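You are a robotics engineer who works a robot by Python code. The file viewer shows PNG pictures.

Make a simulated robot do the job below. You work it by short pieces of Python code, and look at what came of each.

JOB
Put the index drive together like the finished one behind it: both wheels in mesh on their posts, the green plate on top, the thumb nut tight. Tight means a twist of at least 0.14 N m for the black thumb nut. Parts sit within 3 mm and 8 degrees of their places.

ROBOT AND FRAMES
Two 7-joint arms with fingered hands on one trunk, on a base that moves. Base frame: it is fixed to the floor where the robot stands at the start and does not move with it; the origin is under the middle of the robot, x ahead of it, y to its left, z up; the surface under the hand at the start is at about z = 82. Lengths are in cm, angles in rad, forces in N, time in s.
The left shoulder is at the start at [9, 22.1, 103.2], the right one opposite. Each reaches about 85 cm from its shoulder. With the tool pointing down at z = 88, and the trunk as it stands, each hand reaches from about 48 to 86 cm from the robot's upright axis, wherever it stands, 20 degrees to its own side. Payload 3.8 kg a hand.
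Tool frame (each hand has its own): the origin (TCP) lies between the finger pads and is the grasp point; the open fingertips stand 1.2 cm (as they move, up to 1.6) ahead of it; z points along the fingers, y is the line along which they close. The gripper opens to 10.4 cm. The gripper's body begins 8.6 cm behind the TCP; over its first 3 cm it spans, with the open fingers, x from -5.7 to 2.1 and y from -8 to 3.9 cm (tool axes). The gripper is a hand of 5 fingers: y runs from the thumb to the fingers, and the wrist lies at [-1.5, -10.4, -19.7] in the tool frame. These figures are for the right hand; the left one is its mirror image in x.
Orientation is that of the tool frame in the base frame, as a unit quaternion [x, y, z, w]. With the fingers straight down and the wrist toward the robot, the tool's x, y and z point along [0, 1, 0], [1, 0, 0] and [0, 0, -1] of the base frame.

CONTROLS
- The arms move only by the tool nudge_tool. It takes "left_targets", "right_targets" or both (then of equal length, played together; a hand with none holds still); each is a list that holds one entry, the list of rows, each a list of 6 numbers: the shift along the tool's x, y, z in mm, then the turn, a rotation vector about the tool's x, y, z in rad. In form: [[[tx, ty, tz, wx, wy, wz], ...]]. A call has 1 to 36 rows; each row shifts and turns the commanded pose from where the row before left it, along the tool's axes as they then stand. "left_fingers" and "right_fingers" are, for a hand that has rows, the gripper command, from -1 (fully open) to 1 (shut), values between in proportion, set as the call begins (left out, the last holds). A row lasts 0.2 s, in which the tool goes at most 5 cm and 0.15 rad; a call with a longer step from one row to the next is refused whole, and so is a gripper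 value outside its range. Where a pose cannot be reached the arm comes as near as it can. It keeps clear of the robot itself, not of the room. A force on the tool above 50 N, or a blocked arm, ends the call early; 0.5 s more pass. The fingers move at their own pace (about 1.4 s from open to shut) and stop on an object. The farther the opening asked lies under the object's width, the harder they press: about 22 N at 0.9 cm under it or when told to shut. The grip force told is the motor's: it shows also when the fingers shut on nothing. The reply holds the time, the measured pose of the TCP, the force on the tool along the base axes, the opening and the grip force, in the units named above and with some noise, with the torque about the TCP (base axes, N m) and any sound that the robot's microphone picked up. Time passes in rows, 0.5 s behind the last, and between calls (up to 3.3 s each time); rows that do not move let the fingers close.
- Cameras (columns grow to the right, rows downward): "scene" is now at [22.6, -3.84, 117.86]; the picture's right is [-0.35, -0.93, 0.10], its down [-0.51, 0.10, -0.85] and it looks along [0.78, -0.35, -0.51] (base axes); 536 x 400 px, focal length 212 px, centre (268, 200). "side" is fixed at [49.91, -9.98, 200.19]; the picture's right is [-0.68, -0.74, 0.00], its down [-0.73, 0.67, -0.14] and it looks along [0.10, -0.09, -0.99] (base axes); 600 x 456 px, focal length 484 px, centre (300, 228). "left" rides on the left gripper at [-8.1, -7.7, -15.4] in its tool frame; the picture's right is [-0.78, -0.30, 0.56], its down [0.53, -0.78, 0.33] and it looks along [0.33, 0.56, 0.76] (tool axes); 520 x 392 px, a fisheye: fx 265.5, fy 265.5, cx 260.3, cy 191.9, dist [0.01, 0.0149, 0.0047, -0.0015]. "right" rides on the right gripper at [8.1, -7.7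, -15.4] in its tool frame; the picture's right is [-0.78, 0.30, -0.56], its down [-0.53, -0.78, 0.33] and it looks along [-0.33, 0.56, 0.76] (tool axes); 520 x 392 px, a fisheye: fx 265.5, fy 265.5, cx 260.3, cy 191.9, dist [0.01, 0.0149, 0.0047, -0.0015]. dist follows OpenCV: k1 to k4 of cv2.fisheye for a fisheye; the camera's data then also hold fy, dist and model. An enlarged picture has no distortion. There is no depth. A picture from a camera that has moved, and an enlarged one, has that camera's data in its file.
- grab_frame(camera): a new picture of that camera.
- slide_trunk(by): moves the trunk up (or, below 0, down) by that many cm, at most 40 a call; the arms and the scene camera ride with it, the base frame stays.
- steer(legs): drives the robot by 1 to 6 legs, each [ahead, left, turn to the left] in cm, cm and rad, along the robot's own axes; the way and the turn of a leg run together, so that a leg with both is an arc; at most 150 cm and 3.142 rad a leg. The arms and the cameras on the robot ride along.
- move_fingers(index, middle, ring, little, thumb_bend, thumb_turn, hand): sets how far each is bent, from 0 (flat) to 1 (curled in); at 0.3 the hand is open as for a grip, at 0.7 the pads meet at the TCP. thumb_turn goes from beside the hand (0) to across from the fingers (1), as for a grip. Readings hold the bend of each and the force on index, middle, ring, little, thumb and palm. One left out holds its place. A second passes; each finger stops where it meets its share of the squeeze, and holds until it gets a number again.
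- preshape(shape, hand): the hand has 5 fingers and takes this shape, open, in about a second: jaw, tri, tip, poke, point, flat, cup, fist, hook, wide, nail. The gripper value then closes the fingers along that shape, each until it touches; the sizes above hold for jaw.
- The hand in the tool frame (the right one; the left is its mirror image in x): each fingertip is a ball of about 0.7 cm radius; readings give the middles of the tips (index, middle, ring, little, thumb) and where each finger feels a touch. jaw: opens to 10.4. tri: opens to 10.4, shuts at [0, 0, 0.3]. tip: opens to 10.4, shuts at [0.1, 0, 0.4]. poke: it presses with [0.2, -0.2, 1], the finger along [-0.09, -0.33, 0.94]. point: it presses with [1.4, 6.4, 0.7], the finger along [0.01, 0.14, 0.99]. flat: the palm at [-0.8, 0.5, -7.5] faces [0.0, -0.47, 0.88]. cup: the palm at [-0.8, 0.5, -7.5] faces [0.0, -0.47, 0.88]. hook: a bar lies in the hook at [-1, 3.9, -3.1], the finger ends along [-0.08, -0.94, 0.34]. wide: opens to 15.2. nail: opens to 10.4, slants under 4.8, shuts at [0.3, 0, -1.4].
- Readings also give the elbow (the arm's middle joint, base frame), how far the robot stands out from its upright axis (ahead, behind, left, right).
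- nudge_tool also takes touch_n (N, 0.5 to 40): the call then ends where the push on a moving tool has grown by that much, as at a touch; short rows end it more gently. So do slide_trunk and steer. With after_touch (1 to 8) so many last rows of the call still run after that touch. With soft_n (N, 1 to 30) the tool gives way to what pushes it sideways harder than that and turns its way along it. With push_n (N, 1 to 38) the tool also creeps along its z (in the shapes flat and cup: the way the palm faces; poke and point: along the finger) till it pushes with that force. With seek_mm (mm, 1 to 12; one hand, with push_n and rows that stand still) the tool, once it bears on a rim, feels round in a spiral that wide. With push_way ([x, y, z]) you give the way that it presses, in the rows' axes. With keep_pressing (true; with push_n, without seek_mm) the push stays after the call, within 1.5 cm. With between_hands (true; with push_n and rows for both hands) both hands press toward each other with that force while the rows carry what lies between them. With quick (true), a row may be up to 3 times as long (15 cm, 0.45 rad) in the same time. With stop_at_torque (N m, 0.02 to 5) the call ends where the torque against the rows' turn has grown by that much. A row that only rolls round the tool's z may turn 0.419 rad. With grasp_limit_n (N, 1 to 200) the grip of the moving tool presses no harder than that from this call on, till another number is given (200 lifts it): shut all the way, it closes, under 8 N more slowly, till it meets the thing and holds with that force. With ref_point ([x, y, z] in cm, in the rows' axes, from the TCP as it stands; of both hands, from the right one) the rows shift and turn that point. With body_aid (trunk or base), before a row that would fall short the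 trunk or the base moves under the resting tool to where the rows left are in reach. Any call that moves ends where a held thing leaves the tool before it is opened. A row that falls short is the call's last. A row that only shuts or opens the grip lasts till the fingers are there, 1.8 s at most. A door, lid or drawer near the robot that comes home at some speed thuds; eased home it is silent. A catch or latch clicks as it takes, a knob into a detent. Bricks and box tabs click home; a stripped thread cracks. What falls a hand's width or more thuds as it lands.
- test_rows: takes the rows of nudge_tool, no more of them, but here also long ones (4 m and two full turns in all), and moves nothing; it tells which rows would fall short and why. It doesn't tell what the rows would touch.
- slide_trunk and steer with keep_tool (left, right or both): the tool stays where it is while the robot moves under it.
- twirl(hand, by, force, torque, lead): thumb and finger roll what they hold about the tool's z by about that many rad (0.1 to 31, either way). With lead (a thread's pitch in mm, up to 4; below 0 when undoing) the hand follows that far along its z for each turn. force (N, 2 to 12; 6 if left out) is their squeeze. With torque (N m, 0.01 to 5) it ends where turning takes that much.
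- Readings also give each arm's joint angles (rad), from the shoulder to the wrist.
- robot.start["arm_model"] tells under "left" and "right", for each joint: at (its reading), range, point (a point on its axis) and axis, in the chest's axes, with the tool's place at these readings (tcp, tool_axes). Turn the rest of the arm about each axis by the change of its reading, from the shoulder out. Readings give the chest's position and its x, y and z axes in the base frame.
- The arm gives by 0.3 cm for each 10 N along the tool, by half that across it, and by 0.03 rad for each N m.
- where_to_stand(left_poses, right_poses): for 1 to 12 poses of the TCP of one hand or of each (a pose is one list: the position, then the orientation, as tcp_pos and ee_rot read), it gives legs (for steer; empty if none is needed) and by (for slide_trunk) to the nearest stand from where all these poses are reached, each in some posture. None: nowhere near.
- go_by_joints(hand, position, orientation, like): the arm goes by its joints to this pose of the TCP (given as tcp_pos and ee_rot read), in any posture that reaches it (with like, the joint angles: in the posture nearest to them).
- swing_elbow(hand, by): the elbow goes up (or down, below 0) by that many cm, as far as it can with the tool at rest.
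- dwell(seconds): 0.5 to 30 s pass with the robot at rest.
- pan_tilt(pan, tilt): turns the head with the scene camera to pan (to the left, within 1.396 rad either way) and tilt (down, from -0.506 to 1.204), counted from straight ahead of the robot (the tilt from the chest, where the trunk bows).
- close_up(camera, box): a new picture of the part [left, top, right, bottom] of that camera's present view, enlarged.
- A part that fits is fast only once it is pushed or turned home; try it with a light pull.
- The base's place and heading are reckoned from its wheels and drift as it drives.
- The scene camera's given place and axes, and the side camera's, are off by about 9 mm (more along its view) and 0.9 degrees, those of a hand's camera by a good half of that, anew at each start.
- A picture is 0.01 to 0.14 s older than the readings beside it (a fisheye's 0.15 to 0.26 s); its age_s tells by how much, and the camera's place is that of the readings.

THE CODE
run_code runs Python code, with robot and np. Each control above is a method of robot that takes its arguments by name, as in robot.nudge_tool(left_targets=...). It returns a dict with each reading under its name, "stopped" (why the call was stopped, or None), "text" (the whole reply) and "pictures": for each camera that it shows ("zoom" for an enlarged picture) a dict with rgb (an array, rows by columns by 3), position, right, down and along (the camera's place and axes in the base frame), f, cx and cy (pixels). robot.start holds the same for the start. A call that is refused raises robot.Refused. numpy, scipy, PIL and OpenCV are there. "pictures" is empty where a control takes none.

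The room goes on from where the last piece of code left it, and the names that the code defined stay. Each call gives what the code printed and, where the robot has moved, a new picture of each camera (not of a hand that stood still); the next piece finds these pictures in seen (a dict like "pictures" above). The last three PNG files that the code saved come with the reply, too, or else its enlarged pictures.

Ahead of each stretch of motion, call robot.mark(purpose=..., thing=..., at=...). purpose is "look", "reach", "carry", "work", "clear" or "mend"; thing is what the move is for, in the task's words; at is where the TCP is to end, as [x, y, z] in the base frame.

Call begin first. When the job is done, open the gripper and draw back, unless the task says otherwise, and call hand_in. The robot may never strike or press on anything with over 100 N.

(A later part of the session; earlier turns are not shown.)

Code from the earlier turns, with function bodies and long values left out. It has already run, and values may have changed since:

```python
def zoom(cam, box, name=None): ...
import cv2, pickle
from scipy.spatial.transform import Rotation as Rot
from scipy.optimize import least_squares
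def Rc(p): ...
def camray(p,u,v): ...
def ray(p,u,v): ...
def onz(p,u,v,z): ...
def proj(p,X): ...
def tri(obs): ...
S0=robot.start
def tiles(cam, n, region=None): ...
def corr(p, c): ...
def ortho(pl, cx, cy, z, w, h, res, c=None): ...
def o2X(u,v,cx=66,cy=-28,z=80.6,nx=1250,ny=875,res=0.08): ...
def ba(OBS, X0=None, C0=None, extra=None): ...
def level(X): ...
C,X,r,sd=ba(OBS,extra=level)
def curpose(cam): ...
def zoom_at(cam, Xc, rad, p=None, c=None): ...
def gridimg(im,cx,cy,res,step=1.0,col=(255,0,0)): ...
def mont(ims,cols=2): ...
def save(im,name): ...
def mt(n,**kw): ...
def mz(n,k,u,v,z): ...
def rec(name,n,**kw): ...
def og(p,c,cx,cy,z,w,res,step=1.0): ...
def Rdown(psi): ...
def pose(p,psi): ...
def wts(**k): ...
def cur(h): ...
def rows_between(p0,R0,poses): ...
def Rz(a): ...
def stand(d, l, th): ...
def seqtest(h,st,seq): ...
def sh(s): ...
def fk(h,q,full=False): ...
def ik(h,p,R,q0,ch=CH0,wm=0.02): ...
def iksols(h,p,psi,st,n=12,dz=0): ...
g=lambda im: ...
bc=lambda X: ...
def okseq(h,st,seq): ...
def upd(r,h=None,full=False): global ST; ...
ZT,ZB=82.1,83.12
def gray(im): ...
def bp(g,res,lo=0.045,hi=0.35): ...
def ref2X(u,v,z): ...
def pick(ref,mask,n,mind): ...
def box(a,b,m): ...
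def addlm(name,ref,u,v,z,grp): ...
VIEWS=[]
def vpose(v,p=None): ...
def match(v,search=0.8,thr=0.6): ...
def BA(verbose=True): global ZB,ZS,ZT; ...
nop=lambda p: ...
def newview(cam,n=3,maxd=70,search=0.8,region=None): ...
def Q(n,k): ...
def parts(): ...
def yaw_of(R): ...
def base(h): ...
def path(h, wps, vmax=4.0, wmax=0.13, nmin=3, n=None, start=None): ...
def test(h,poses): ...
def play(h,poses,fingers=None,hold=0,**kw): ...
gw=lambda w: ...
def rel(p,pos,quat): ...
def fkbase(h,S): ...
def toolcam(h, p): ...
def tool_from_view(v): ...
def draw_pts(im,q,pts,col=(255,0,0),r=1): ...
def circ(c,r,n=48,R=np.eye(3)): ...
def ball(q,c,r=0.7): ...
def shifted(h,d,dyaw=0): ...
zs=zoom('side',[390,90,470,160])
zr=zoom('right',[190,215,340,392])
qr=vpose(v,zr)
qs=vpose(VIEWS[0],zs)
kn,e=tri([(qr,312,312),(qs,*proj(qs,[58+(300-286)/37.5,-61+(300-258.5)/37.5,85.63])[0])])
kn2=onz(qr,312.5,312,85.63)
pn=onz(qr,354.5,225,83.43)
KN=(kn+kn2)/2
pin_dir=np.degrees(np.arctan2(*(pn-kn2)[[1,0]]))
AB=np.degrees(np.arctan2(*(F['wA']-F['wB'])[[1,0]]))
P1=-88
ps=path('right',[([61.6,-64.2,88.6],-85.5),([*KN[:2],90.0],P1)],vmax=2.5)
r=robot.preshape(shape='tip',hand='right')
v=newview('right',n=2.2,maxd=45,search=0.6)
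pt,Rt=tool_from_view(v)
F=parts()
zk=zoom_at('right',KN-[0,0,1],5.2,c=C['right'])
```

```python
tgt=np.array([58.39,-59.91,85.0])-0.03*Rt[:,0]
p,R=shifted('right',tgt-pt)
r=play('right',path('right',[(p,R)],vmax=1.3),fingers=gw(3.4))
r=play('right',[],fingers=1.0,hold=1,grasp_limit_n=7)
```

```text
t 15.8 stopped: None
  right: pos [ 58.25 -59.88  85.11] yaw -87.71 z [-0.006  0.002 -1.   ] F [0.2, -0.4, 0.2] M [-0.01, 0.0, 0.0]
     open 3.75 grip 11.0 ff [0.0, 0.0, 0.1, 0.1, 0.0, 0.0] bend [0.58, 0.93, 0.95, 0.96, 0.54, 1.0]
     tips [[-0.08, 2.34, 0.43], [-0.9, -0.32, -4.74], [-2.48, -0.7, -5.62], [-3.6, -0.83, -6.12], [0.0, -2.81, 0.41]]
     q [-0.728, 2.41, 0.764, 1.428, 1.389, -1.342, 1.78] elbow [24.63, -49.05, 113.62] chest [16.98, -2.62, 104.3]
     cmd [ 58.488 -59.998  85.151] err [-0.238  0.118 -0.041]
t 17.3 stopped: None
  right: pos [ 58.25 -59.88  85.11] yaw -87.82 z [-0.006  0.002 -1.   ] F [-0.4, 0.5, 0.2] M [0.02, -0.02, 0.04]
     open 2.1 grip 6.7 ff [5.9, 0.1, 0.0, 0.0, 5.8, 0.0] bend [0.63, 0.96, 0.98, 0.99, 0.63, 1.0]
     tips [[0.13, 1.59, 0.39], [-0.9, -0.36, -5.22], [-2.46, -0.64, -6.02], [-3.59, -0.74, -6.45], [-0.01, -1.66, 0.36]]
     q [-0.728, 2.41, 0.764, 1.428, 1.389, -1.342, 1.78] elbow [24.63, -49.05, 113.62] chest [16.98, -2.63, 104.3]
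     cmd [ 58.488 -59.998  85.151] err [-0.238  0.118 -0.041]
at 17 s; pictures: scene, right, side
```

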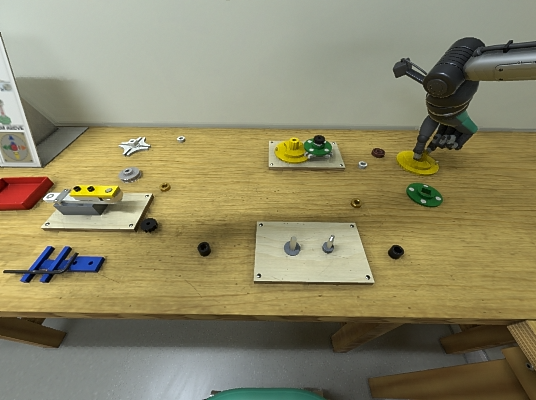

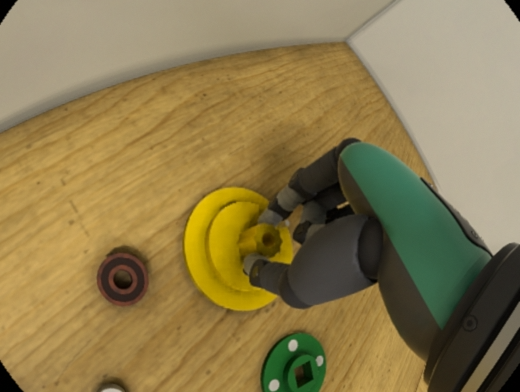

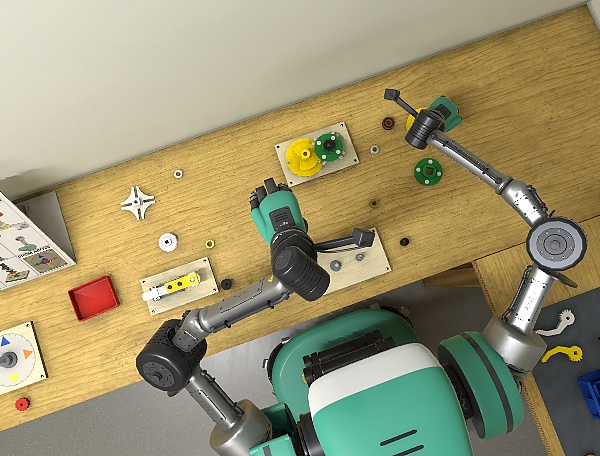

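```python
zg=zoom('right',[175,180,310,315])
def arc(R_,z,a0=0,a1=360,n=60,c=(0,0)):
    a=np.radians(np.linspace(a0,a1,n,endpoint=(a1-a0)<360)); return np.c_[c[0]+R_*np.cos(a),c[1]+R_*np.sin(a),z+0*a],np.c_[-np.sin(a),np.cos(a),0*a]
def seg(a,b,n=8,m=0.12):
    a,b=np.array(a,float),np.array(b,float); t=np.linspace(m,1-m,n)[:,None]; return a+t*(b-a),np.tile((b-a)/np.linalg.norm(b-a),(n,1))
def cat(*e): return np.vstack([x[0] for x in e]),np.vstack([x[1] for x in e])
M_DRV=cat(arc(4.75,0.6,n=90),arc(3.36,1.36,46,314,60),arc(0.53,3.6,n=30),arc(0.22,1.41,n=12,c=(4.25,0)))
def overlay(qs,M,p,R,sc=1.5,gam=0.8):
    out=[]
    for q in qs:
        im=cv2.resize(np.uint8(255*(q['rgb']/255)**gam),None,fx=sc,fy=sc,interpolation=cv2.INTER_CUBIC); q2=dict(q,f=q['f']*sc,cx=q['cx']*sc,cy=q['cy']*sc); q2.pop('fy',None)
        draw_pts(im,q2,M[0]@R.T+p); out.append(im)
    return mont(out,min(2,len(out)))
def fit_edges(qs,M,p,R,searches=(10,6,4,3),dof=(0,1,2,3,4,5),prior=None,mask=None,thr=3.0):
    p=np.array(p,float); p_0,R_0=p.copy(),R.copy()
    ims=[cv2.GaussianBlur(q['rgb'].astype(np.float32),(0,0),1.2) for q in qs]
    for s in searches:
        D=[]
        for q,im in zip(qs,ims):
            Pw=M[0]@R.T+p; uv=proj(q,Pw); t=proj(q,Pw+0.01*M[1]@R.T)-uv; t/=np.linalg.norm(t,axis=1)[:,None]; nn=np.c_[-t[:,1],t[:,0]]
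            k=np.arange(-s-1,s+1.01,0.5); prof=0
            for o in (-2,0,2):
                S=(uv[:,None]+k[None,:,None]*nn[:,None]+o*t[:,None]-0.5).astype(np.float32); prof=prof+cv2.remap(im,S[...,0],S[...,1],cv2.INTER_LINEAR,borderMode=cv2.BORDER_REPLICATE)/3
            g=np.linalg.norm(prof[:,2:]-prof[:,:-2],axis=2); kk=k[1:-1]; gw_=g*np.exp(-kk**2/(2*(s*1.0)**2)); j=gw_[:,1:-1].argmax(1)+1; i=np.arange(len(j))
            a,b,c=g[i,j-1],g[i,j],g[i,j+1]; off=kk[j]+0.5*np.clip(0.5*(a-c)/np.minimum(a-2*b+c,-1e-6),-1,1)
            H,W=im.shape[:2]; ok=(b>thr)&(b>=a*0.98)&(b>=c*0.98)&(uv[:,0]>3)&(uv[:,0]<W-3)&(uv[:,1]>3)&(uv[:,1]<H-3)
            if mask: ok&=mask(prof[i,np.clip(j+1-7,0,len(k)-1)],prof[i,np.clip(j+1+7,0,len(k)-1)])
            D.append((q,M[0][ok],(uv+off[:,None]*nn)[ok],nn[ok]))
        def app(x):
            y=np.zeros(6); y[list(dof)]=x; return p+y[:3],Rot.from_rotvec(y[3:]).as_matrix()@R
        def f(x):
            pp,RR=app(x); r=np.concatenate([((proj(q,m@RR.T+pp)-u)*n_).sum(1) for q,m,u,n_ in D]); r=np.sign(r)*np.sqrt(np.log1p(r**2/(s/4)**2))*(s/4)
            if prior is not None: r=np.r_[r,np.r_[pp-p_0,Rot.from_matrix(RR@R_0.T).as_rotvec()]/prior]
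            return r
        so=least_squares(f,np.zeros(len(dof)),x_scale=np.array([.1,.1,.1,.02,.02,.02])[list(dof)]); p,R=app(so.x)
    return p,R,np.median(np.abs(so.fun)),len(so.fun)
def show(nm,p,R): print(nm,'pos',p,'heading',round(np.degrees(np.arctan2(R[1,0],R[0,0])),2),'axis',R[:,2])
yel=lambda c:(c[:,2]<0.35*c[:,1])
drvmask=lambda a,b:(yel(a)|yel(b))&(a[:,2]<0.75*a[:,0])&(b[:,2]<0.75*b[:,0])
# shape check on the earlier free view
q=vpose(v,zk); p,R,e,n=fit_edges([q],M_DRV,[58.39,-59.91,ZT],Rz(pin_dir),dof=(0,1,5),mask=None); show('free',p,R); print(e,n,ZT)
save(overlay([q],M_DRV,p,R),'a.png')
vg=newview('right',n=2.2,maxd=45,search=0.6); BA(False); pt,Rt=tool_from_view(vg); print(pt,yaw_of(Rt),Rt[:,2])
q=vpose(vg,zg); p,R,e,n=fit_edges([q],M_DRV,p,R,dof=(0,1,5),mask=drvmask); show('held',p,R); print(e,n)
save(overlay([q],M_DRV,p,R),'b.png'); print(Rt.T@(p-pt))
```

```text
free pos [ 58.391 -59.905  82.016] heading -126.54 axis [0. 0. 1.]
0.5788514061122517 115 82.01589933008066
right tiles 3 matched 8
[ 58.408 -59.885  85.096] -87.70198168962854 [-0.005  0.    -1.   ]
held pos [ 58.427 -59.854  82.016] heading -125.74 axis [0. 0. 1.]
0.39261068053484843 84
[ 0.037 -0.029  3.08 ]
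at 17 s; pictures: a.png, b.png
```

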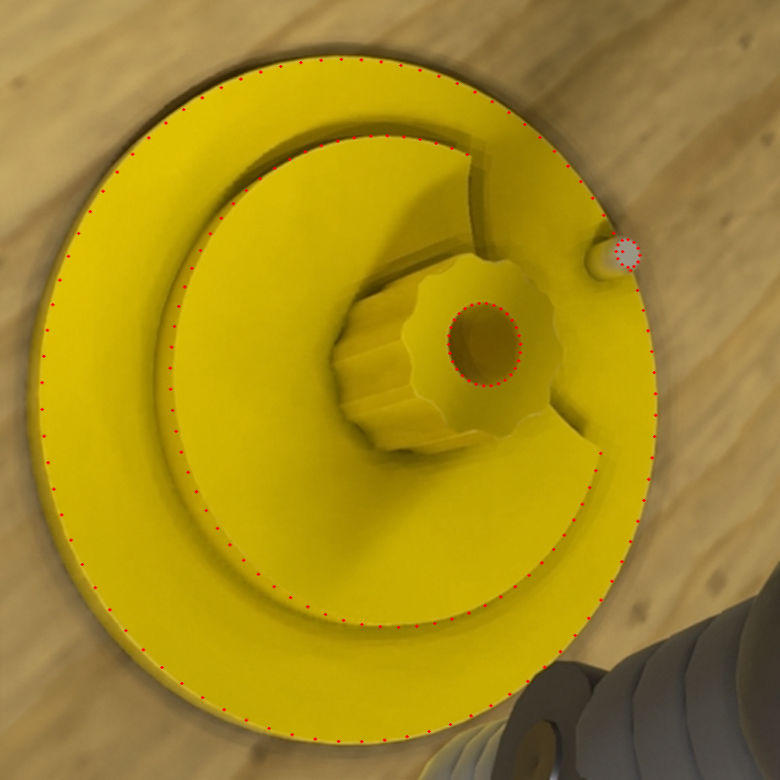

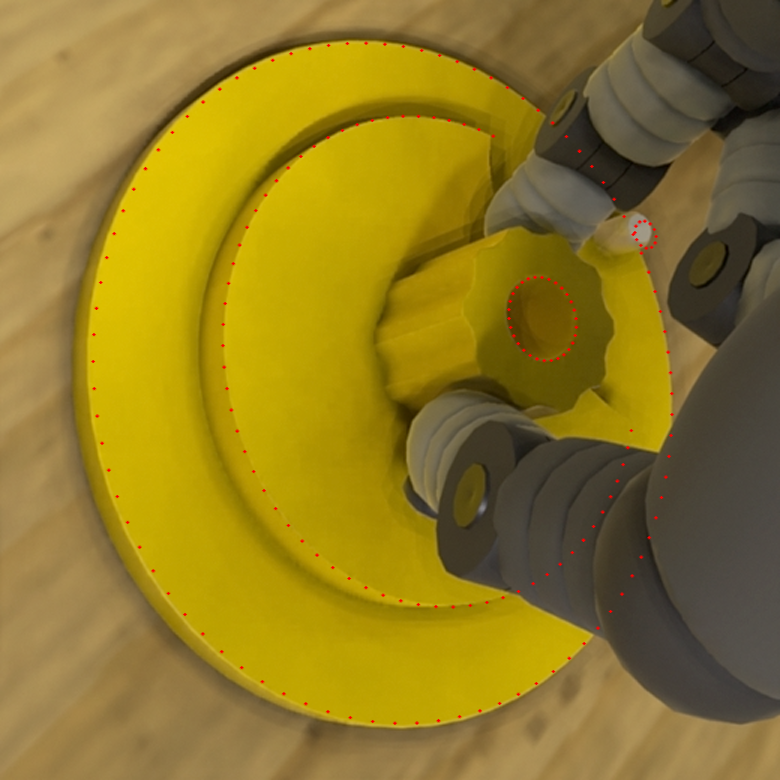

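```python
M_DRV=cat(arc(4.8,0.6,n=90),arc(3.37,1.36,46,314,60),arc(0.53,3.6,n=30),arc(0.22,1.41,n=12,c=(4.23,0)))
F=parts(); A=(F['A']+F['wA'])/2; Bp=(F['B']+F['wB'])/2; AB=np.degrees(np.arctan2(*(A-Bp)[[1,0]])); print(F['A'],F['wA'],F['B'],F['wB'],AB)
INH=(Rt.T@(p-pt),Rt.T@R)
P2=-87.7+AB+125.74
p0,R0=base('right')
wps=[(p0+[0,0,2.5],-88),([56,-53,92.5],-35),([51,-38,93.2],35),([A[0]+0.2,A[1]-2.0,92.6],P2-8),([A[0],A[1],91.0],P2)]
ps=path('right',wps,vmax=3.5,wmax=0.135); rows=np.array(rows_between(p0,R0,ps))
print(len(ps),np.linalg.norm(rows[:,:3],axis=1).max(),np.linalg.norm(rows[:,3:],axis=1).max())
tt=test('right',ps+[([A[0],A[1],86.2],Rdown(P2))]); print(tt)
print(np.array([np.r_[p_,yaw_of(R_)] for p_,R_ in ps]))
```

```text
[ 47.835 -19.444  86.409] [ 47.82  -19.447  83.364] [ 45.535 -24.974  87.295] [ 45.541 -24.985  84.062] 67.52438978473577
28 25.286376470751183 0.13279751241809665
every row is in reach
right fingertips at the last pose, as now bent (base frame): [[47.1, -17.8, 85.8], [48.6, -19.4, 91.4], [50.2, -19.3, 92.2], [51.3, -19.0, 92.7], [48.1, -20.9, 85.9]]
[[ 58.488 -59.998  86.475 -88.   ]
 [ 58.394 -59.738  88.989 -85.805]
 [ 58.064 -58.82   90.29  -78.198]
 [ 57.726 -57.879  91.001 -70.59 ]
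 [ 57.382 -56.915  91.501 -62.982]
 [ 57.028 -55.922  91.878 -55.373]
 [ 56.662 -54.889  92.168 -47.765]
 [ 56.278 -53.798  92.388 -40.157]
 [ 55.859 -52.597  92.545 -32.549]
 [ 55.376 -51.261  92.677 -24.941]
 [ 54.841 -49.811  92.796 -17.334]
 [ 54.268 -48.261  92.901  -9.726]
 [ 53.673 -46.629  92.991  -2.118]
 [ 53.074 -44.929  93.066   5.49 ]
 [ 52.486 -43.179  93.125  13.098]
 [ 51.925 -41.393  93.168  20.706]
 [ 51.407 -39.589  93.193  28.314]
 [ 50.948 -37.78   93.2    35.922]
 [ 50.518 -35.907  93.194  43.53 ]
 [ 50.097 -33.944  93.175  51.138]
 [ 49.69  -31.914  93.14   58.746]
 [ 49.303 -29.843  93.086  66.354]
 [ 48.94  -27.756  93.011  73.962]
 [ 48.607 -25.678  92.909  81.57 ]
 [ 48.309 -23.632  92.78   89.178]
 [ 48.052 -21.645  92.618  96.786]
 [ 47.894 -20.171  91.73  102.638]
 [ 47.828 -19.445  91.    105.564]]
at 17 s; pictures: scene, side
```

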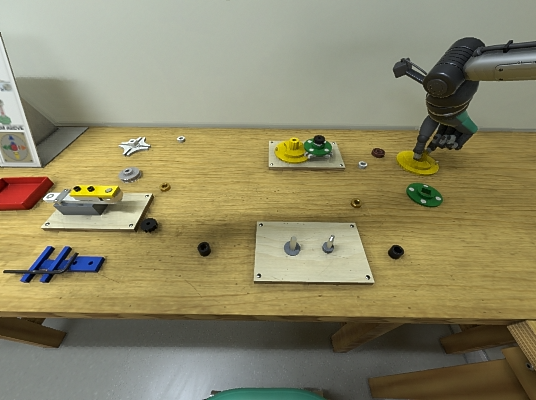

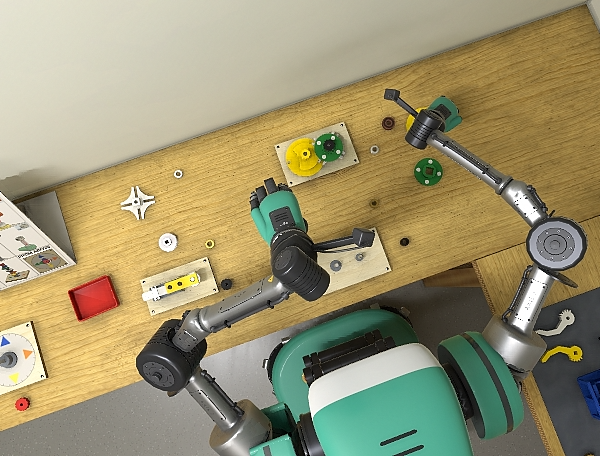

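```python
robot.mark(purpose='carry',thing='yellow driver wheel',at=[float(A[0]),float(A[1]),86.45])
r=play('right',ps)
```

```text
t 23.4 stopped: None
  right: pos [ 47.45 -19.27  91.  ] yaw 105.87 z [-0.004  0.001 -1.   ] F [-0.5, 0.8, -0.3] M [-0.06, 0.01, 0.01]
     open 2.28 grip 7.1 ff [5.8, 0.0, 0.1, 0.0, 5.8, 0.0] bend [0.63, 1.0, 1.0, 1.0, 0.61, 1.0]
     tips [[0.1, 1.6, 0.37], [-0.75, -0.34, -5.8], [-2.57, -0.48, -6.61], [-3.72, -0.71, -7.05], [0.04, -1.76, 0.14]]
     q [-0.82, 2.41, 1.26, 1.918, 2.517, -1.22, -1.258] elbow [25.63, -48.7, 113.08] chest [17.0, -2.59, 104.39]
     cmd [ 47.828 -19.445  91.   ] err [-0.378  0.175  0.   ]
at 23 s; pictures: scene, right, side
```

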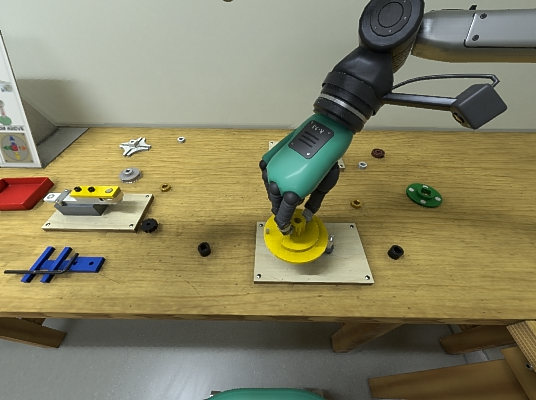

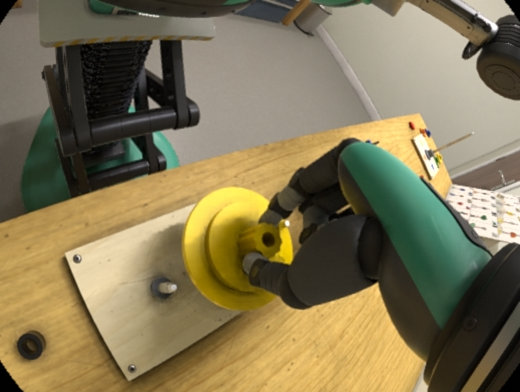

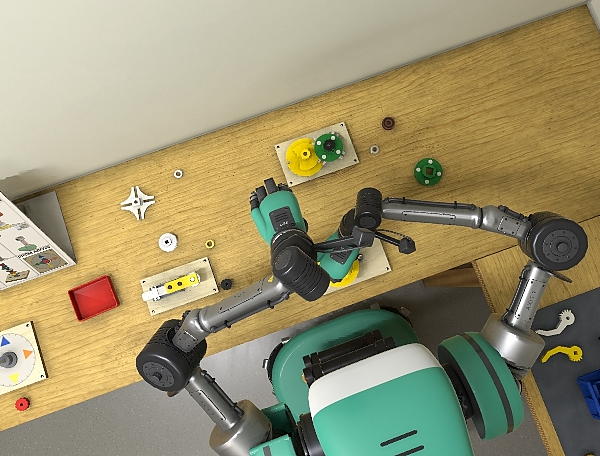

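```python
def views(*cs):
    out={}
    for c in cs: out[c]=newview(c,n=(4 if c=='scene' else 2.4),maxd=(62 if c=='scene' else 55),search=0.6)
    BA(False)
    for v in out.values(): match(v,0.3)
    BA(False); return out
def refresh():
    global F,A,Bp,AB
    F=parts(); A=(F['A']+F['wA'])/2; Bp=(F['B']+F['wB'])/2; AB=np.degrees(np.arctan2(*(A-Bp)[[1,0]]))
def vz(v,Xc,rad): return vpose(v,zoom_at(v['cam'],Xc,rad,p=v['full']))
W=views('right','scene','left'); refresh(); pt,Rt=tool_from_view(W['right']); print('tool',pt,yaw_of(Rt),Rt[:,2],'A',F['A'],F['wA'],AB, C['right'])
p,R=pt+Rt@INH[0],Rt@INH[1]; show('pred',p,R)
qs=[vz(W[c],p+[0,0,1.3],5.6) for c in ('right','scene','left')]
p,R,e,n=fit_edges(qs[:2],M_DRV,p,R,mask=drvmask); show('fit',p,R); print(e,n)
save(overlay(qs,M_DRV,p,R,sc=1.3),'a.png')
```

```text
right tiles 4 matched 33
scene tiles 7 matched 71
left tiles 3 matched 55
tool [ 47.631 -19.287  91.144] 105.61334770066674 [-0.003  0.006 -1.   ] A [ 47.895 -19.409  86.458] [ 47.881 -19.412  83.411] 67.46912679976396 [-0.389 -0.147  0.74  -0.011  0.005 -0.001]
pred pos [ 47.593 -19.307  88.064] heading 67.57 axis [ 0.009 -0.005  1.   ]
fit pos [ 47.552 -19.331  88.082] heading 71.9 axis [0.01  0.004 1.   ]
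0.3388312646885624 218
at 23 s; pictures: a.png
```

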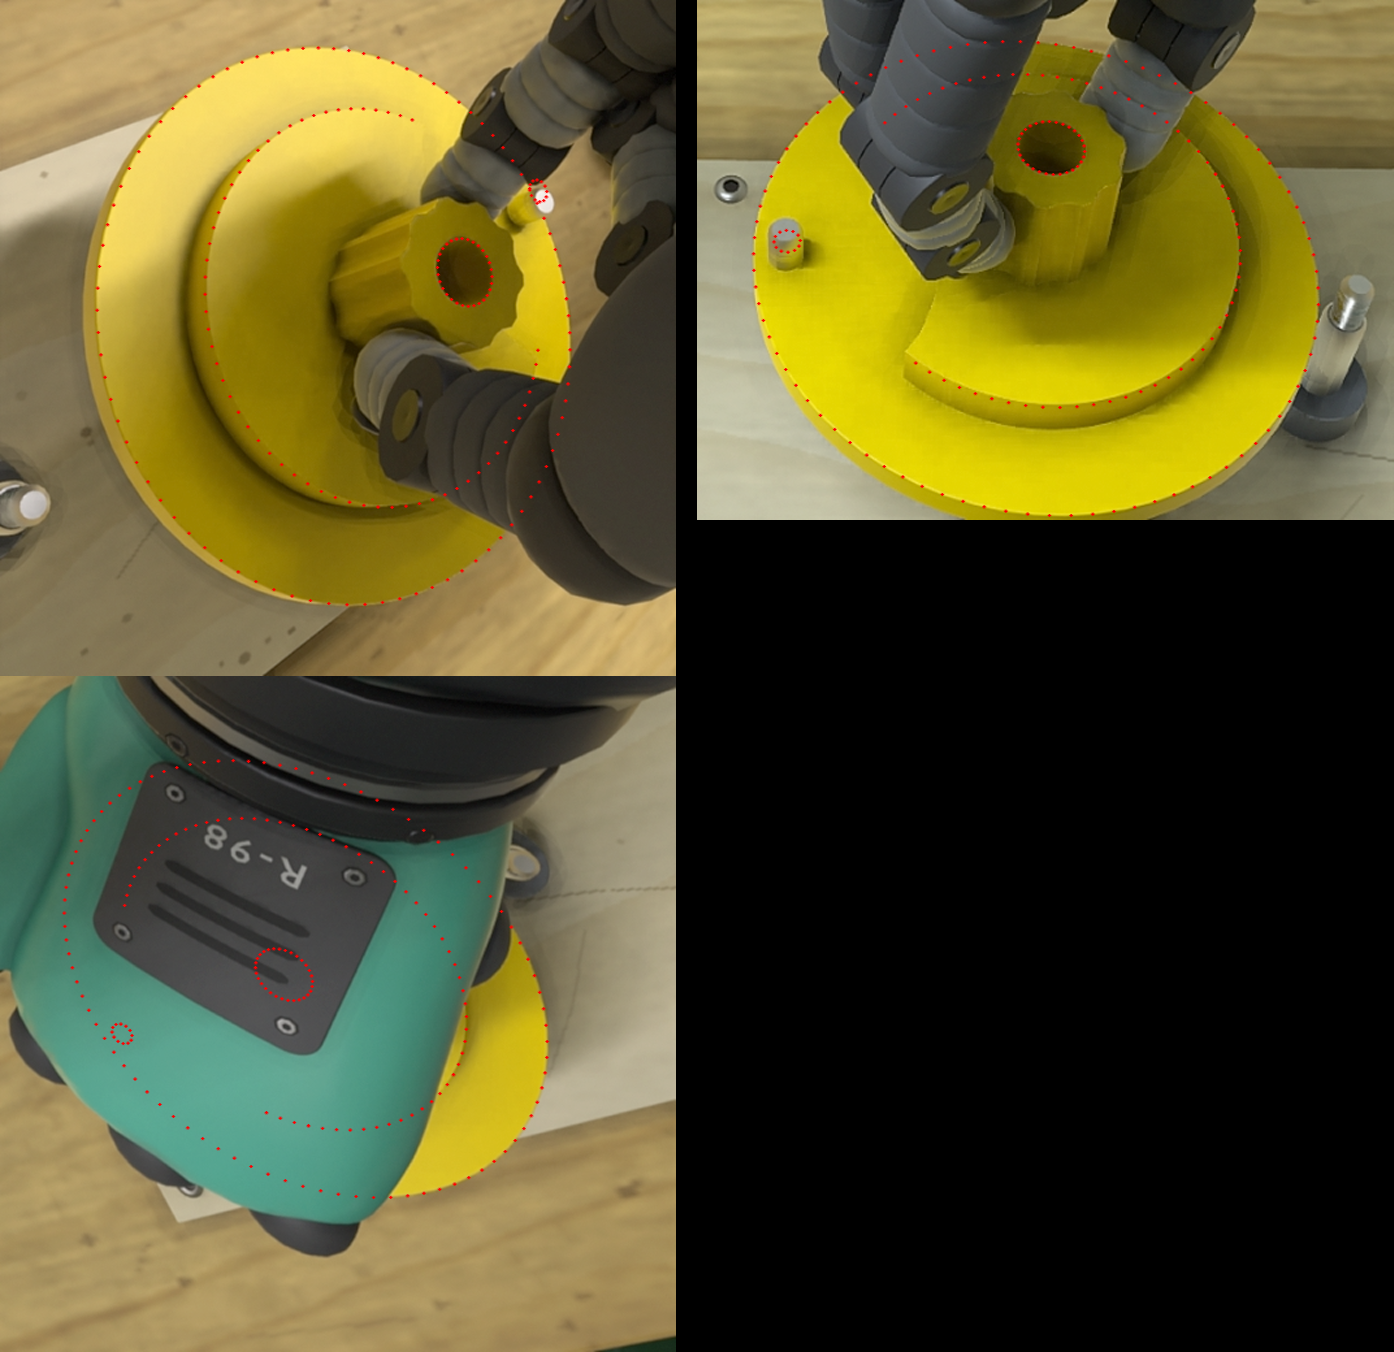

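```python
pn,e=tri([(qs[0],543/1.3,200/1.3),(qs[1],88/1.3,229/1.3)]); hd=np.degrees(np.arctan2(*(pn-p-1.4*R[:,2])[[1,0]])); print(pn,e,hd)
def objmove(h,pt,p,p_new,dR):
    # commanded pose that takes the held thing's point p to p_new, turned by dR; pt = true TCP
    pc,Rc_=base(h); return (pc+(np.array(p_new)+dR@(pt-p)-pt), dR@Rc_)
def upright(R): return Rot.from_rotvec(np.cross(R[:,2],[0,0,1.])).as_matrix()
dR=Rz(np.clip(AB-hd,-3,3))@upright(R)
zs_=[87.7,87.2,86.9,86.6,86.3,85.9,85.4,84.9,84.4,84.0,83.7,83.5,83.35,83.2]
ps=[objmove('right',pt,p,[A[0],A[1],z],dR) for z in zs_]
print(test('right',ps).split('\n')[0])
r=play('right',ps,touch_n=3.0)
```

```text
[ 49.097 -15.363  89.46 ] [np.float64(0.02426522381063884), np.float64(0.024265223810667366)] 68.87863099059575
every row is in reach
t 26.8 stopped: stopped in row 14 (right hand): the force on the tool changed by as much as was asked; the commanded pose now lies on the row's line, as far along as the tool got
  right: pos [ 47.93 -19.4   86.29] yaw 104.25 z [ 0.005  0.007 -1.   ] F [0.1, -0.2, -0.2] M [0.02, -0.02, 0.01]
     open 2.4 grip 7.1 ff [6.0, 0.1, 0.1, 0.0, 6.1, 0.0] bend [0.64, 1.0, 1.0, 1.0, 0.61, 1.0]
     tips [[0.1, 1.6, 0.37], [-0.75, -0.34, -5.8], [-2.57, -0.48, -6.61], [-3.72, -0.71, -7.05], [0.04, -1.76, 0.14]]
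     q [-0.885, 2.405, 1.201, 1.944, 2.447, -1.117, -1.286] elbow [26.04, -48.97, 111.4] chest [16.99, -2.6, 104.38]
at 27 s; pictures: scene, right, side
```

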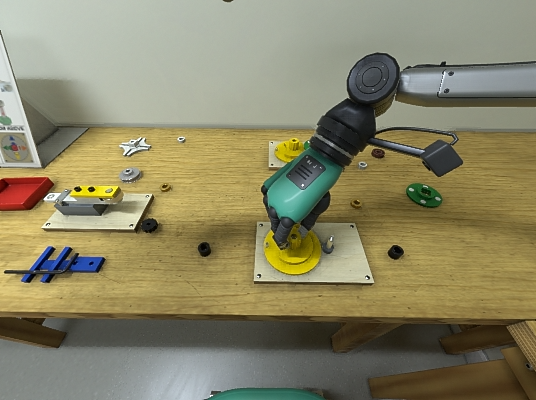

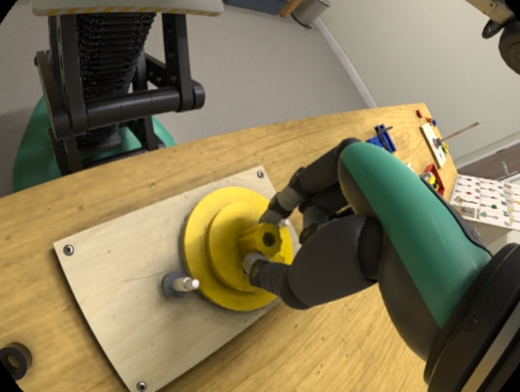

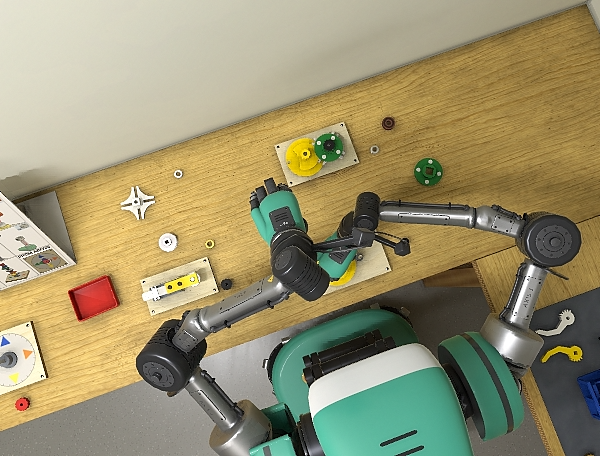

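```python
W=views('right','scene'); refresh(); pt,Rt=tool_from_view(W['right']); print('tool',pt,yaw_of(Rt),Rt[:,2],'wA',F['wA'],AB)
p,R=np.array([A[0],A[1],F['wA'][2]]),Rz(AB)
qs=[vz(W[c],p+[0,0,1.3],5.6) for c in ('right','scene')]
p,R,e,n=fit_edges(qs,M_DRV,p,R,mask=drvmask); show('fit',p,R); print(e,n)
save(overlay(qs,M_DRV,p,R,sc=1.3),'a.png')
```

```text
right tiles 3 matched 22
scene tiles 7 matched 71
tool [ 48.006 -19.355  86.477] 104.27520291757082 [ 0.006  0.009 -1.   ] wA [ 47.892 -19.416  83.432] 67.45737259031706
fit pos [ 47.918 -19.407  83.475] heading 73.43 axis [0.002 0.002 1.   ]
0.28486949784902416 213
at 27 s; pictures: a.png
```

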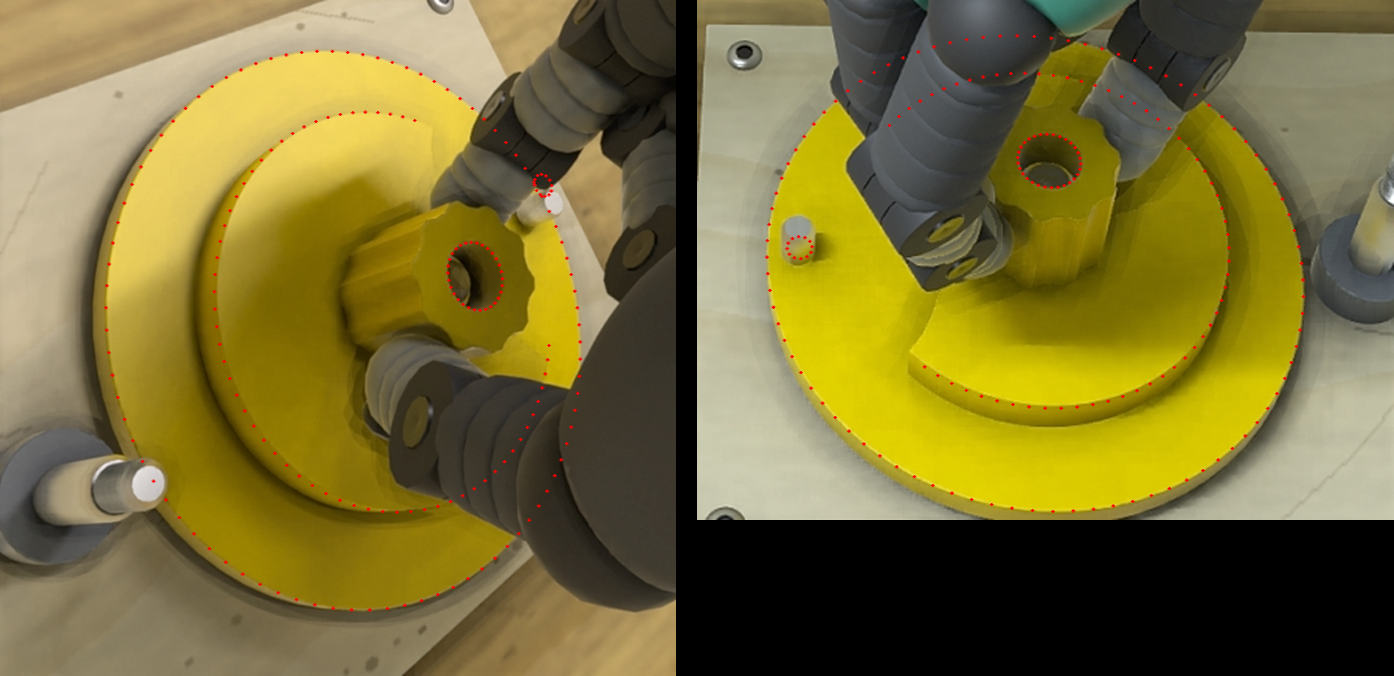

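```python
G=F['green']; print(G)
p0,R0=base('right'); PG=34
ps=[(p0,R0)]+path('right',[(p0+[0,0,3.5],102),([48.6,-33,92.5],72),([G[0],G[1],88.5],PG)],vmax=3.8)
print(len(ps),test('right',ps+[([G[0],G[1],83.4],Rdown(PG)),([G[0],G[1],91],Rdown(PG)),([Bp[0],Bp[1],91],Rdown(PG-14)),([Bp[0],Bp[1],85.8],Rdown(PG-14))]).split('\n')[0])
robot.mark(purpose='clear',thing='yellow driver wheel',at=[float(G[0]),float(G[1]),88.5])
r=play('right',ps,fingers=gw(4.6))
```

```text
[ 49.503 -52.253  83.297]
14 every row is in reach
t 31.6 stopped: None
  right: pos [ 49.57 -52.28  88.7 ] yaw 34.46 z [-0.003 -0.001 -1.   ] F [1.4, 0.5, -0.4] M [0.0, 0.0, 0.01]
     open 4.63 grip 0.1 ff [0.1, 0.0, 0.0, 0.0, 0.1, 0.0] bend [0.53, 0.93, 0.95, 0.96, 0.51, 1.0]
     tips [[-0.06, 2.9, 0.4], [-0.78, -0.33, -4.79], [-2.57, -0.69, -5.45], [-3.64, -0.86, -6.2], [0.02, -3.17, 0.33]]
     q [-0.609, 1.803, 0.935, 1.679, 2.161, -1.1, -0.798] elbow [9.26, -53.43, 107.78] chest [16.99, -2.61, 104.39]
     cmd [ 49.503 -52.253  88.5  ] err [ 0.067 -0.027  0.2  ]
at 32 s; pictures: scene, right, side
```

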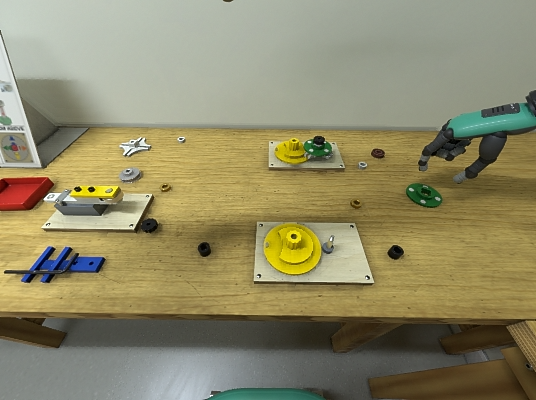

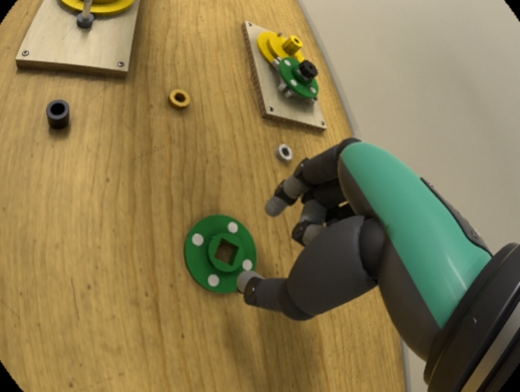

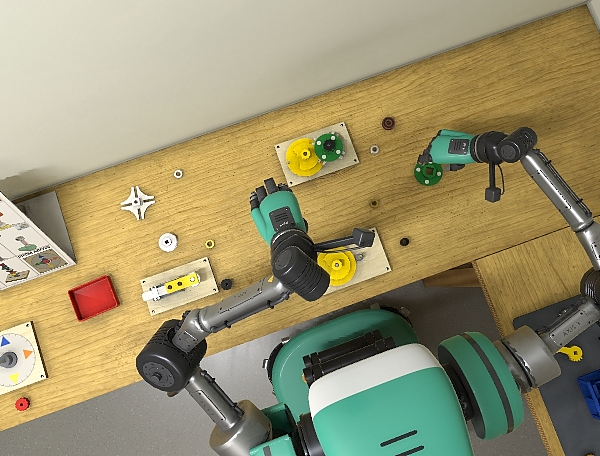

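```python
W=views('right','scene','left'); refresh(); VR=W['right']; print(A,Bp,AB,ZT)
def rotM(M,a): return M[0]@Rz(a).T,M[1]@Rz(a).T
def star_model(t=0.6,h=1.9,hw=0.9,Ra=3.44,sw=0.355):
    q=cat(seg([1.55,sw,t],[4.15,sw,t],10,.05),seg([1.55,-sw,t],[4.15,-sw,t],10,.05),seg([4.15,sw,t],[4.15,.8,t],2,.3),seg([4.15,-sw,t],[4.15,-.8,t],2,.3),
          arc(Ra,t,184,266,16,c=(4.243,4.243)),seg([hw,-hw,h],[hw,hw,h],7))
    return cat(*[rotM(q,a) for a in (0,90,180,270)],arc(0.44,h,n=20))
M_STAR=star_model()
qs=[Q('star',k) for k in ('side','scene','left')]
p,R,e,n=fit_edges(qs,M_STAR,[*F['star'][:2],ZT],Rz(-30.5),dof=(0,1,2,5)); show('star',p,R); print(e,n,F['star']); STARP=(p,R)
save(overlay(qs,M_STAR,p,R,sc=1.2),'a.png')
def plate_model(t=0.5,h=1.2,hw=0.935,Rh=1.7):
    q=cat(seg([hw,-hw,h],[hw,hw,h],8),arc(0.5,t,n=16,c=(2.6,0)))
    return cat(*[rotM(q,a) for a in (0,90,180,270)],arc(3.5,t,n=70),arc(Rh,h,n=40))
M_PL=plate_model()
qs=[vz(VR,F['green'],4.2),Q('green','scene'),Q('green','right'),vz(VIEWS[0]|{'full':S0['pictures']['side']},F['green'],4.2)]
p,R,e,n=fit_edges(qs,M_PL,[*F['green'][:2],ZT],Rz(36.2),dof=(0,1,2,5)); show('plate',p,R); print(e,n); PLP=(p,R); QPL=qs
save(overlay(qs,M_PL,p,R,sc=1.2),'b.png')
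```

```text
right tiles 6 matched 67
scene tiles 7 matched 88
left tiles 3 matched 68
[ 47.928 -19.405  84.949] [ 45.624 -24.93   85.741] 67.35895993594899 82.07759575096414
star pos [92.05   6.056 82.167] heading -30.13 axis [0. 0. 1.]
0.44326063066872834 504 [92.053  6.073 84.052]
plate pos [ 49.478 -52.226  82.076] heading 36.12 axis [0. 0. 1.]
0.398511338501455 683
at 32 s; pictures: a.png, b.png
```

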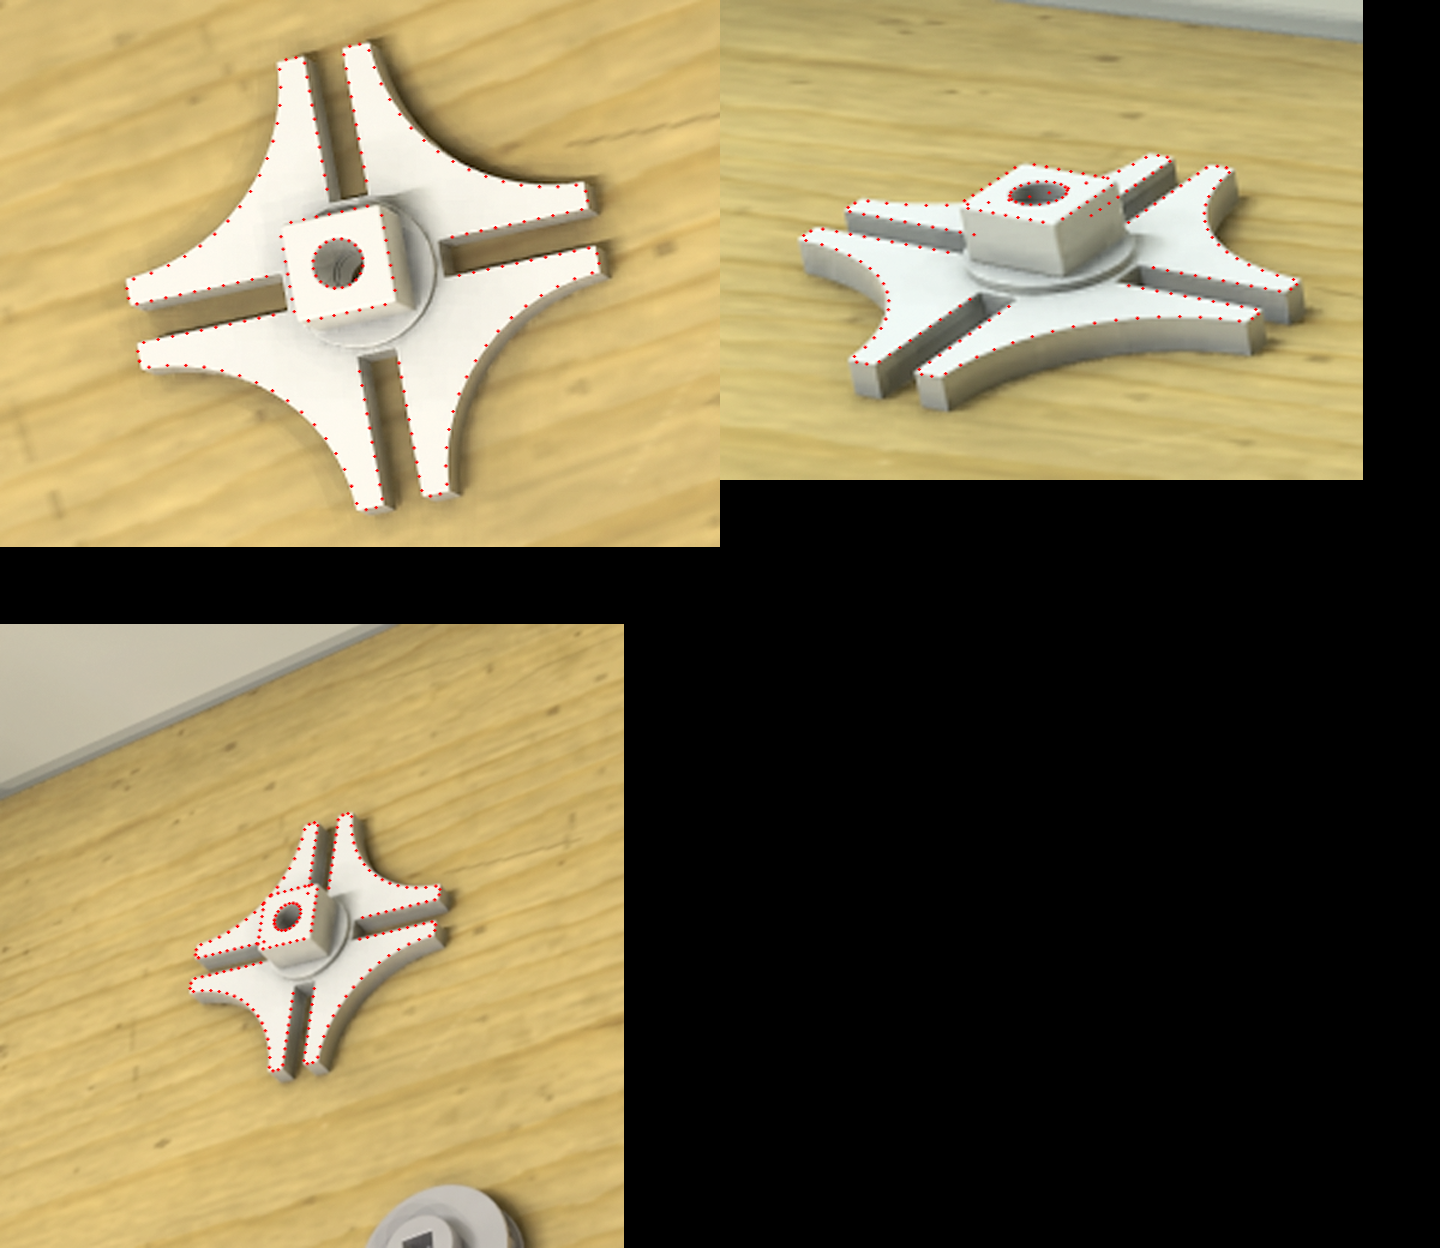

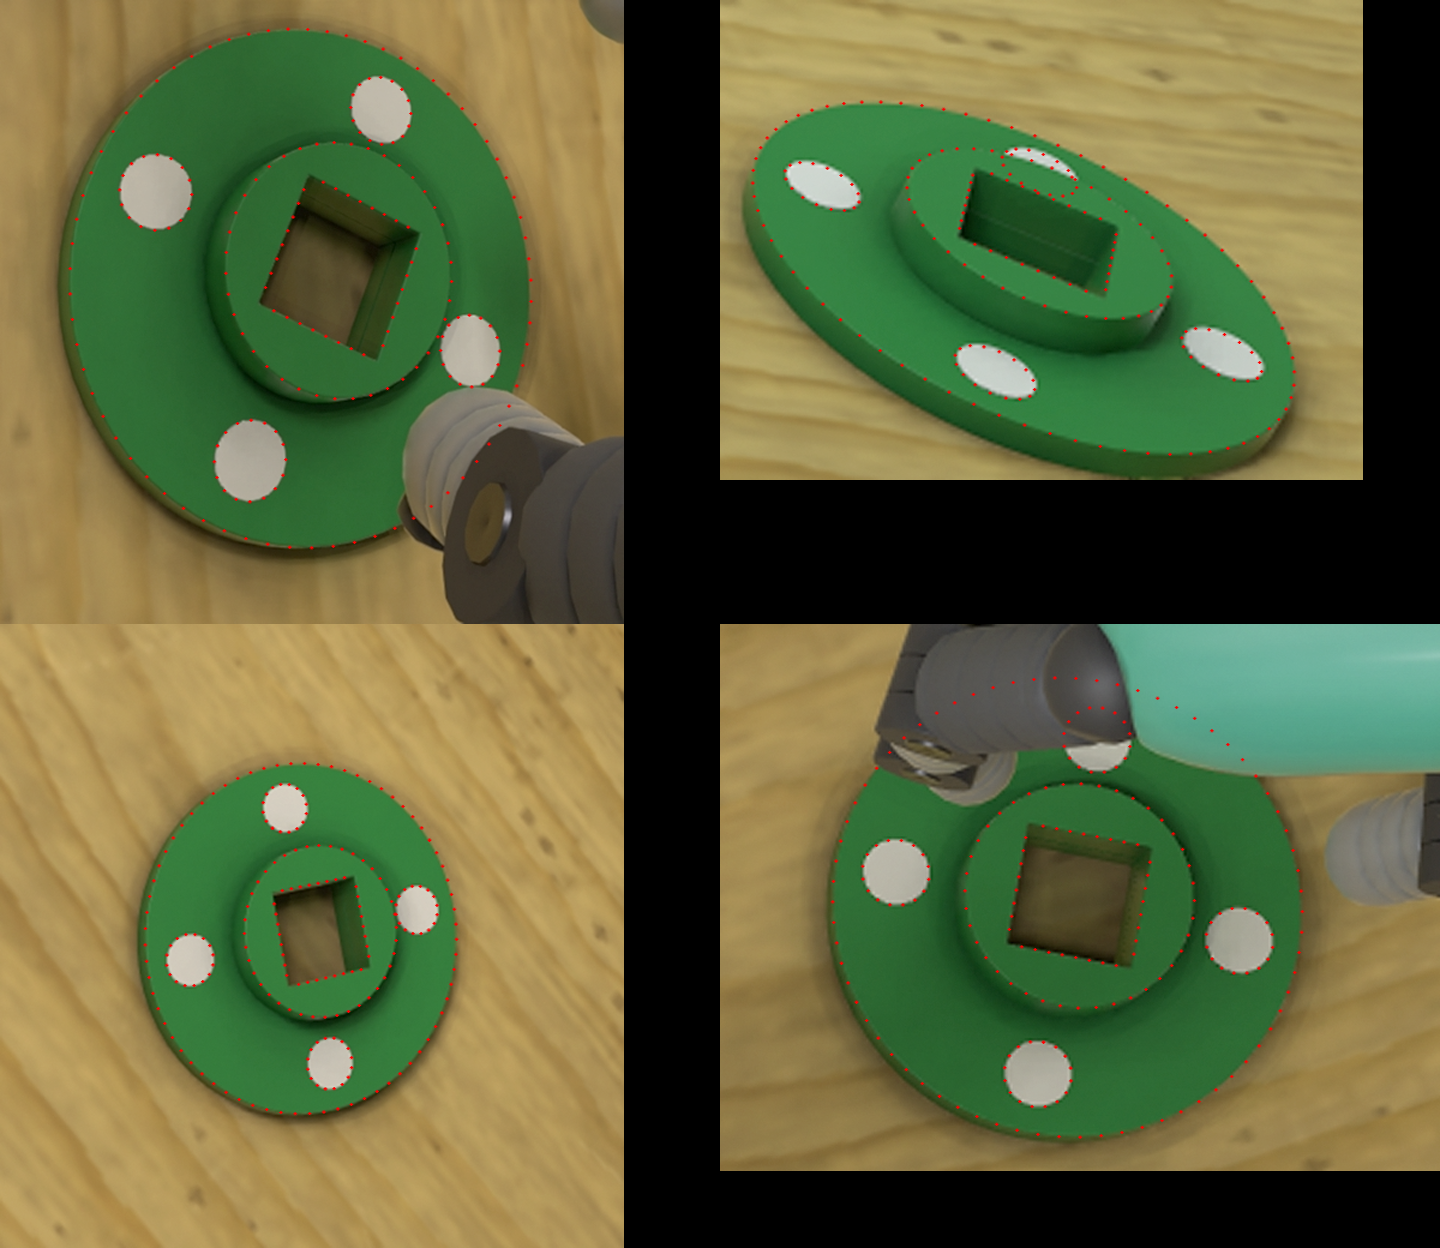

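```python
M_STAR=star_model(t=0.7,h=2.0)
S=STARP[0]; PS1=-30.1; PS2=AB-135
ps=path('left',[([84,2.5,98],-28.5),([S[0],S[1],88.5],PS1)],vmax=4.2)
tt=test('left',ps+[([S[0],S[1],83.9],Rdown(PS1)),([S[0],S[1],93],Rdown(PS1)),([Bp[0],Bp[1],92],Rdown(PS2)),([Bp[0],Bp[1],85.8],Rdown(PS2))]); print(len(ps),tt)
if tt.startswith('every'):
    robot.mark(purpose='reach',thing='white star wheel',at=[float(S[0]),float(S[1]),84.05])
    r=robot.preshape(shape='tip',hand='left'); upd(r,'left')
    r=play('left',ps,fingers=gw(3.6))
```

```text
14 every row is in reach
left fingertips at the last pose, as now bent (base frame): [[47.2, -30.5, 85.7], [48.8, -29.9, 85.6], [50.4, -29.4, 86.0], [51.7, -28.5, 87.9], [43.3, -19.4, 85.8]]
t 32.5 stopped: None
  left: pos [ 60.13 -16.49 114.39] yaw -22.02 z [ 0.  0. -1.] F [-0.4, -0.4, 0.3] M [0.03, 0.01, 0.02]
     open 10.16 grip 0.0 ff [0.1, 0.0, 0.1, 0.0, 0.1, 0.1] bend [0.31, 0.9, 0.92, 0.92, 0.3, 0.97]
     tips [[0.0, 5.64, 0.31], [0.88, -0.29, -4.27], [2.45, -0.55, -5.05], [3.58, -0.87, -5.47], [-0.05, -5.91, 0.16]]
     q [2.196, 0.375, -1.016, 1.625, 1.283, -2.009, 1.107] elbow [56.31, 14.59, 114.04] chest [16.99, -2.61, 104.39]
t 35.8 stopped: None
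  left: pos [91.84  6.01 88.64] yaw -30.0 z [-0.002 -0.001 -1.   ] F [-0.6, 0.2, -0.6] M [-0.04, 0.01, 0.0]
     open 3.79 grip 0.0 ff [0.0, 0.1, 0.0, 0.1, 0.0, 0.1] bend [0.56, 0.93, 0.95, 0.96, 0.55, 1.0]
     tips [[-0.05, 2.54, 0.4], [0.97, -0.37, -4.78], [2.49, -0.77, -5.45], [3.61, -0.82, -6.16], [-0.04, -2.65, 0.37]]
     q [1.737, 0.909, -1.218, 1.164, 1.344, -1.136, 0.094] elbow [55.57, 28.71, 102.16] chest [17.09, -2.64, 104.47]
     cmd [92.05   6.056 88.5  ] err [-0.21  -0.046  0.14 ]
at 36 s; pictures: scene, left, side
```

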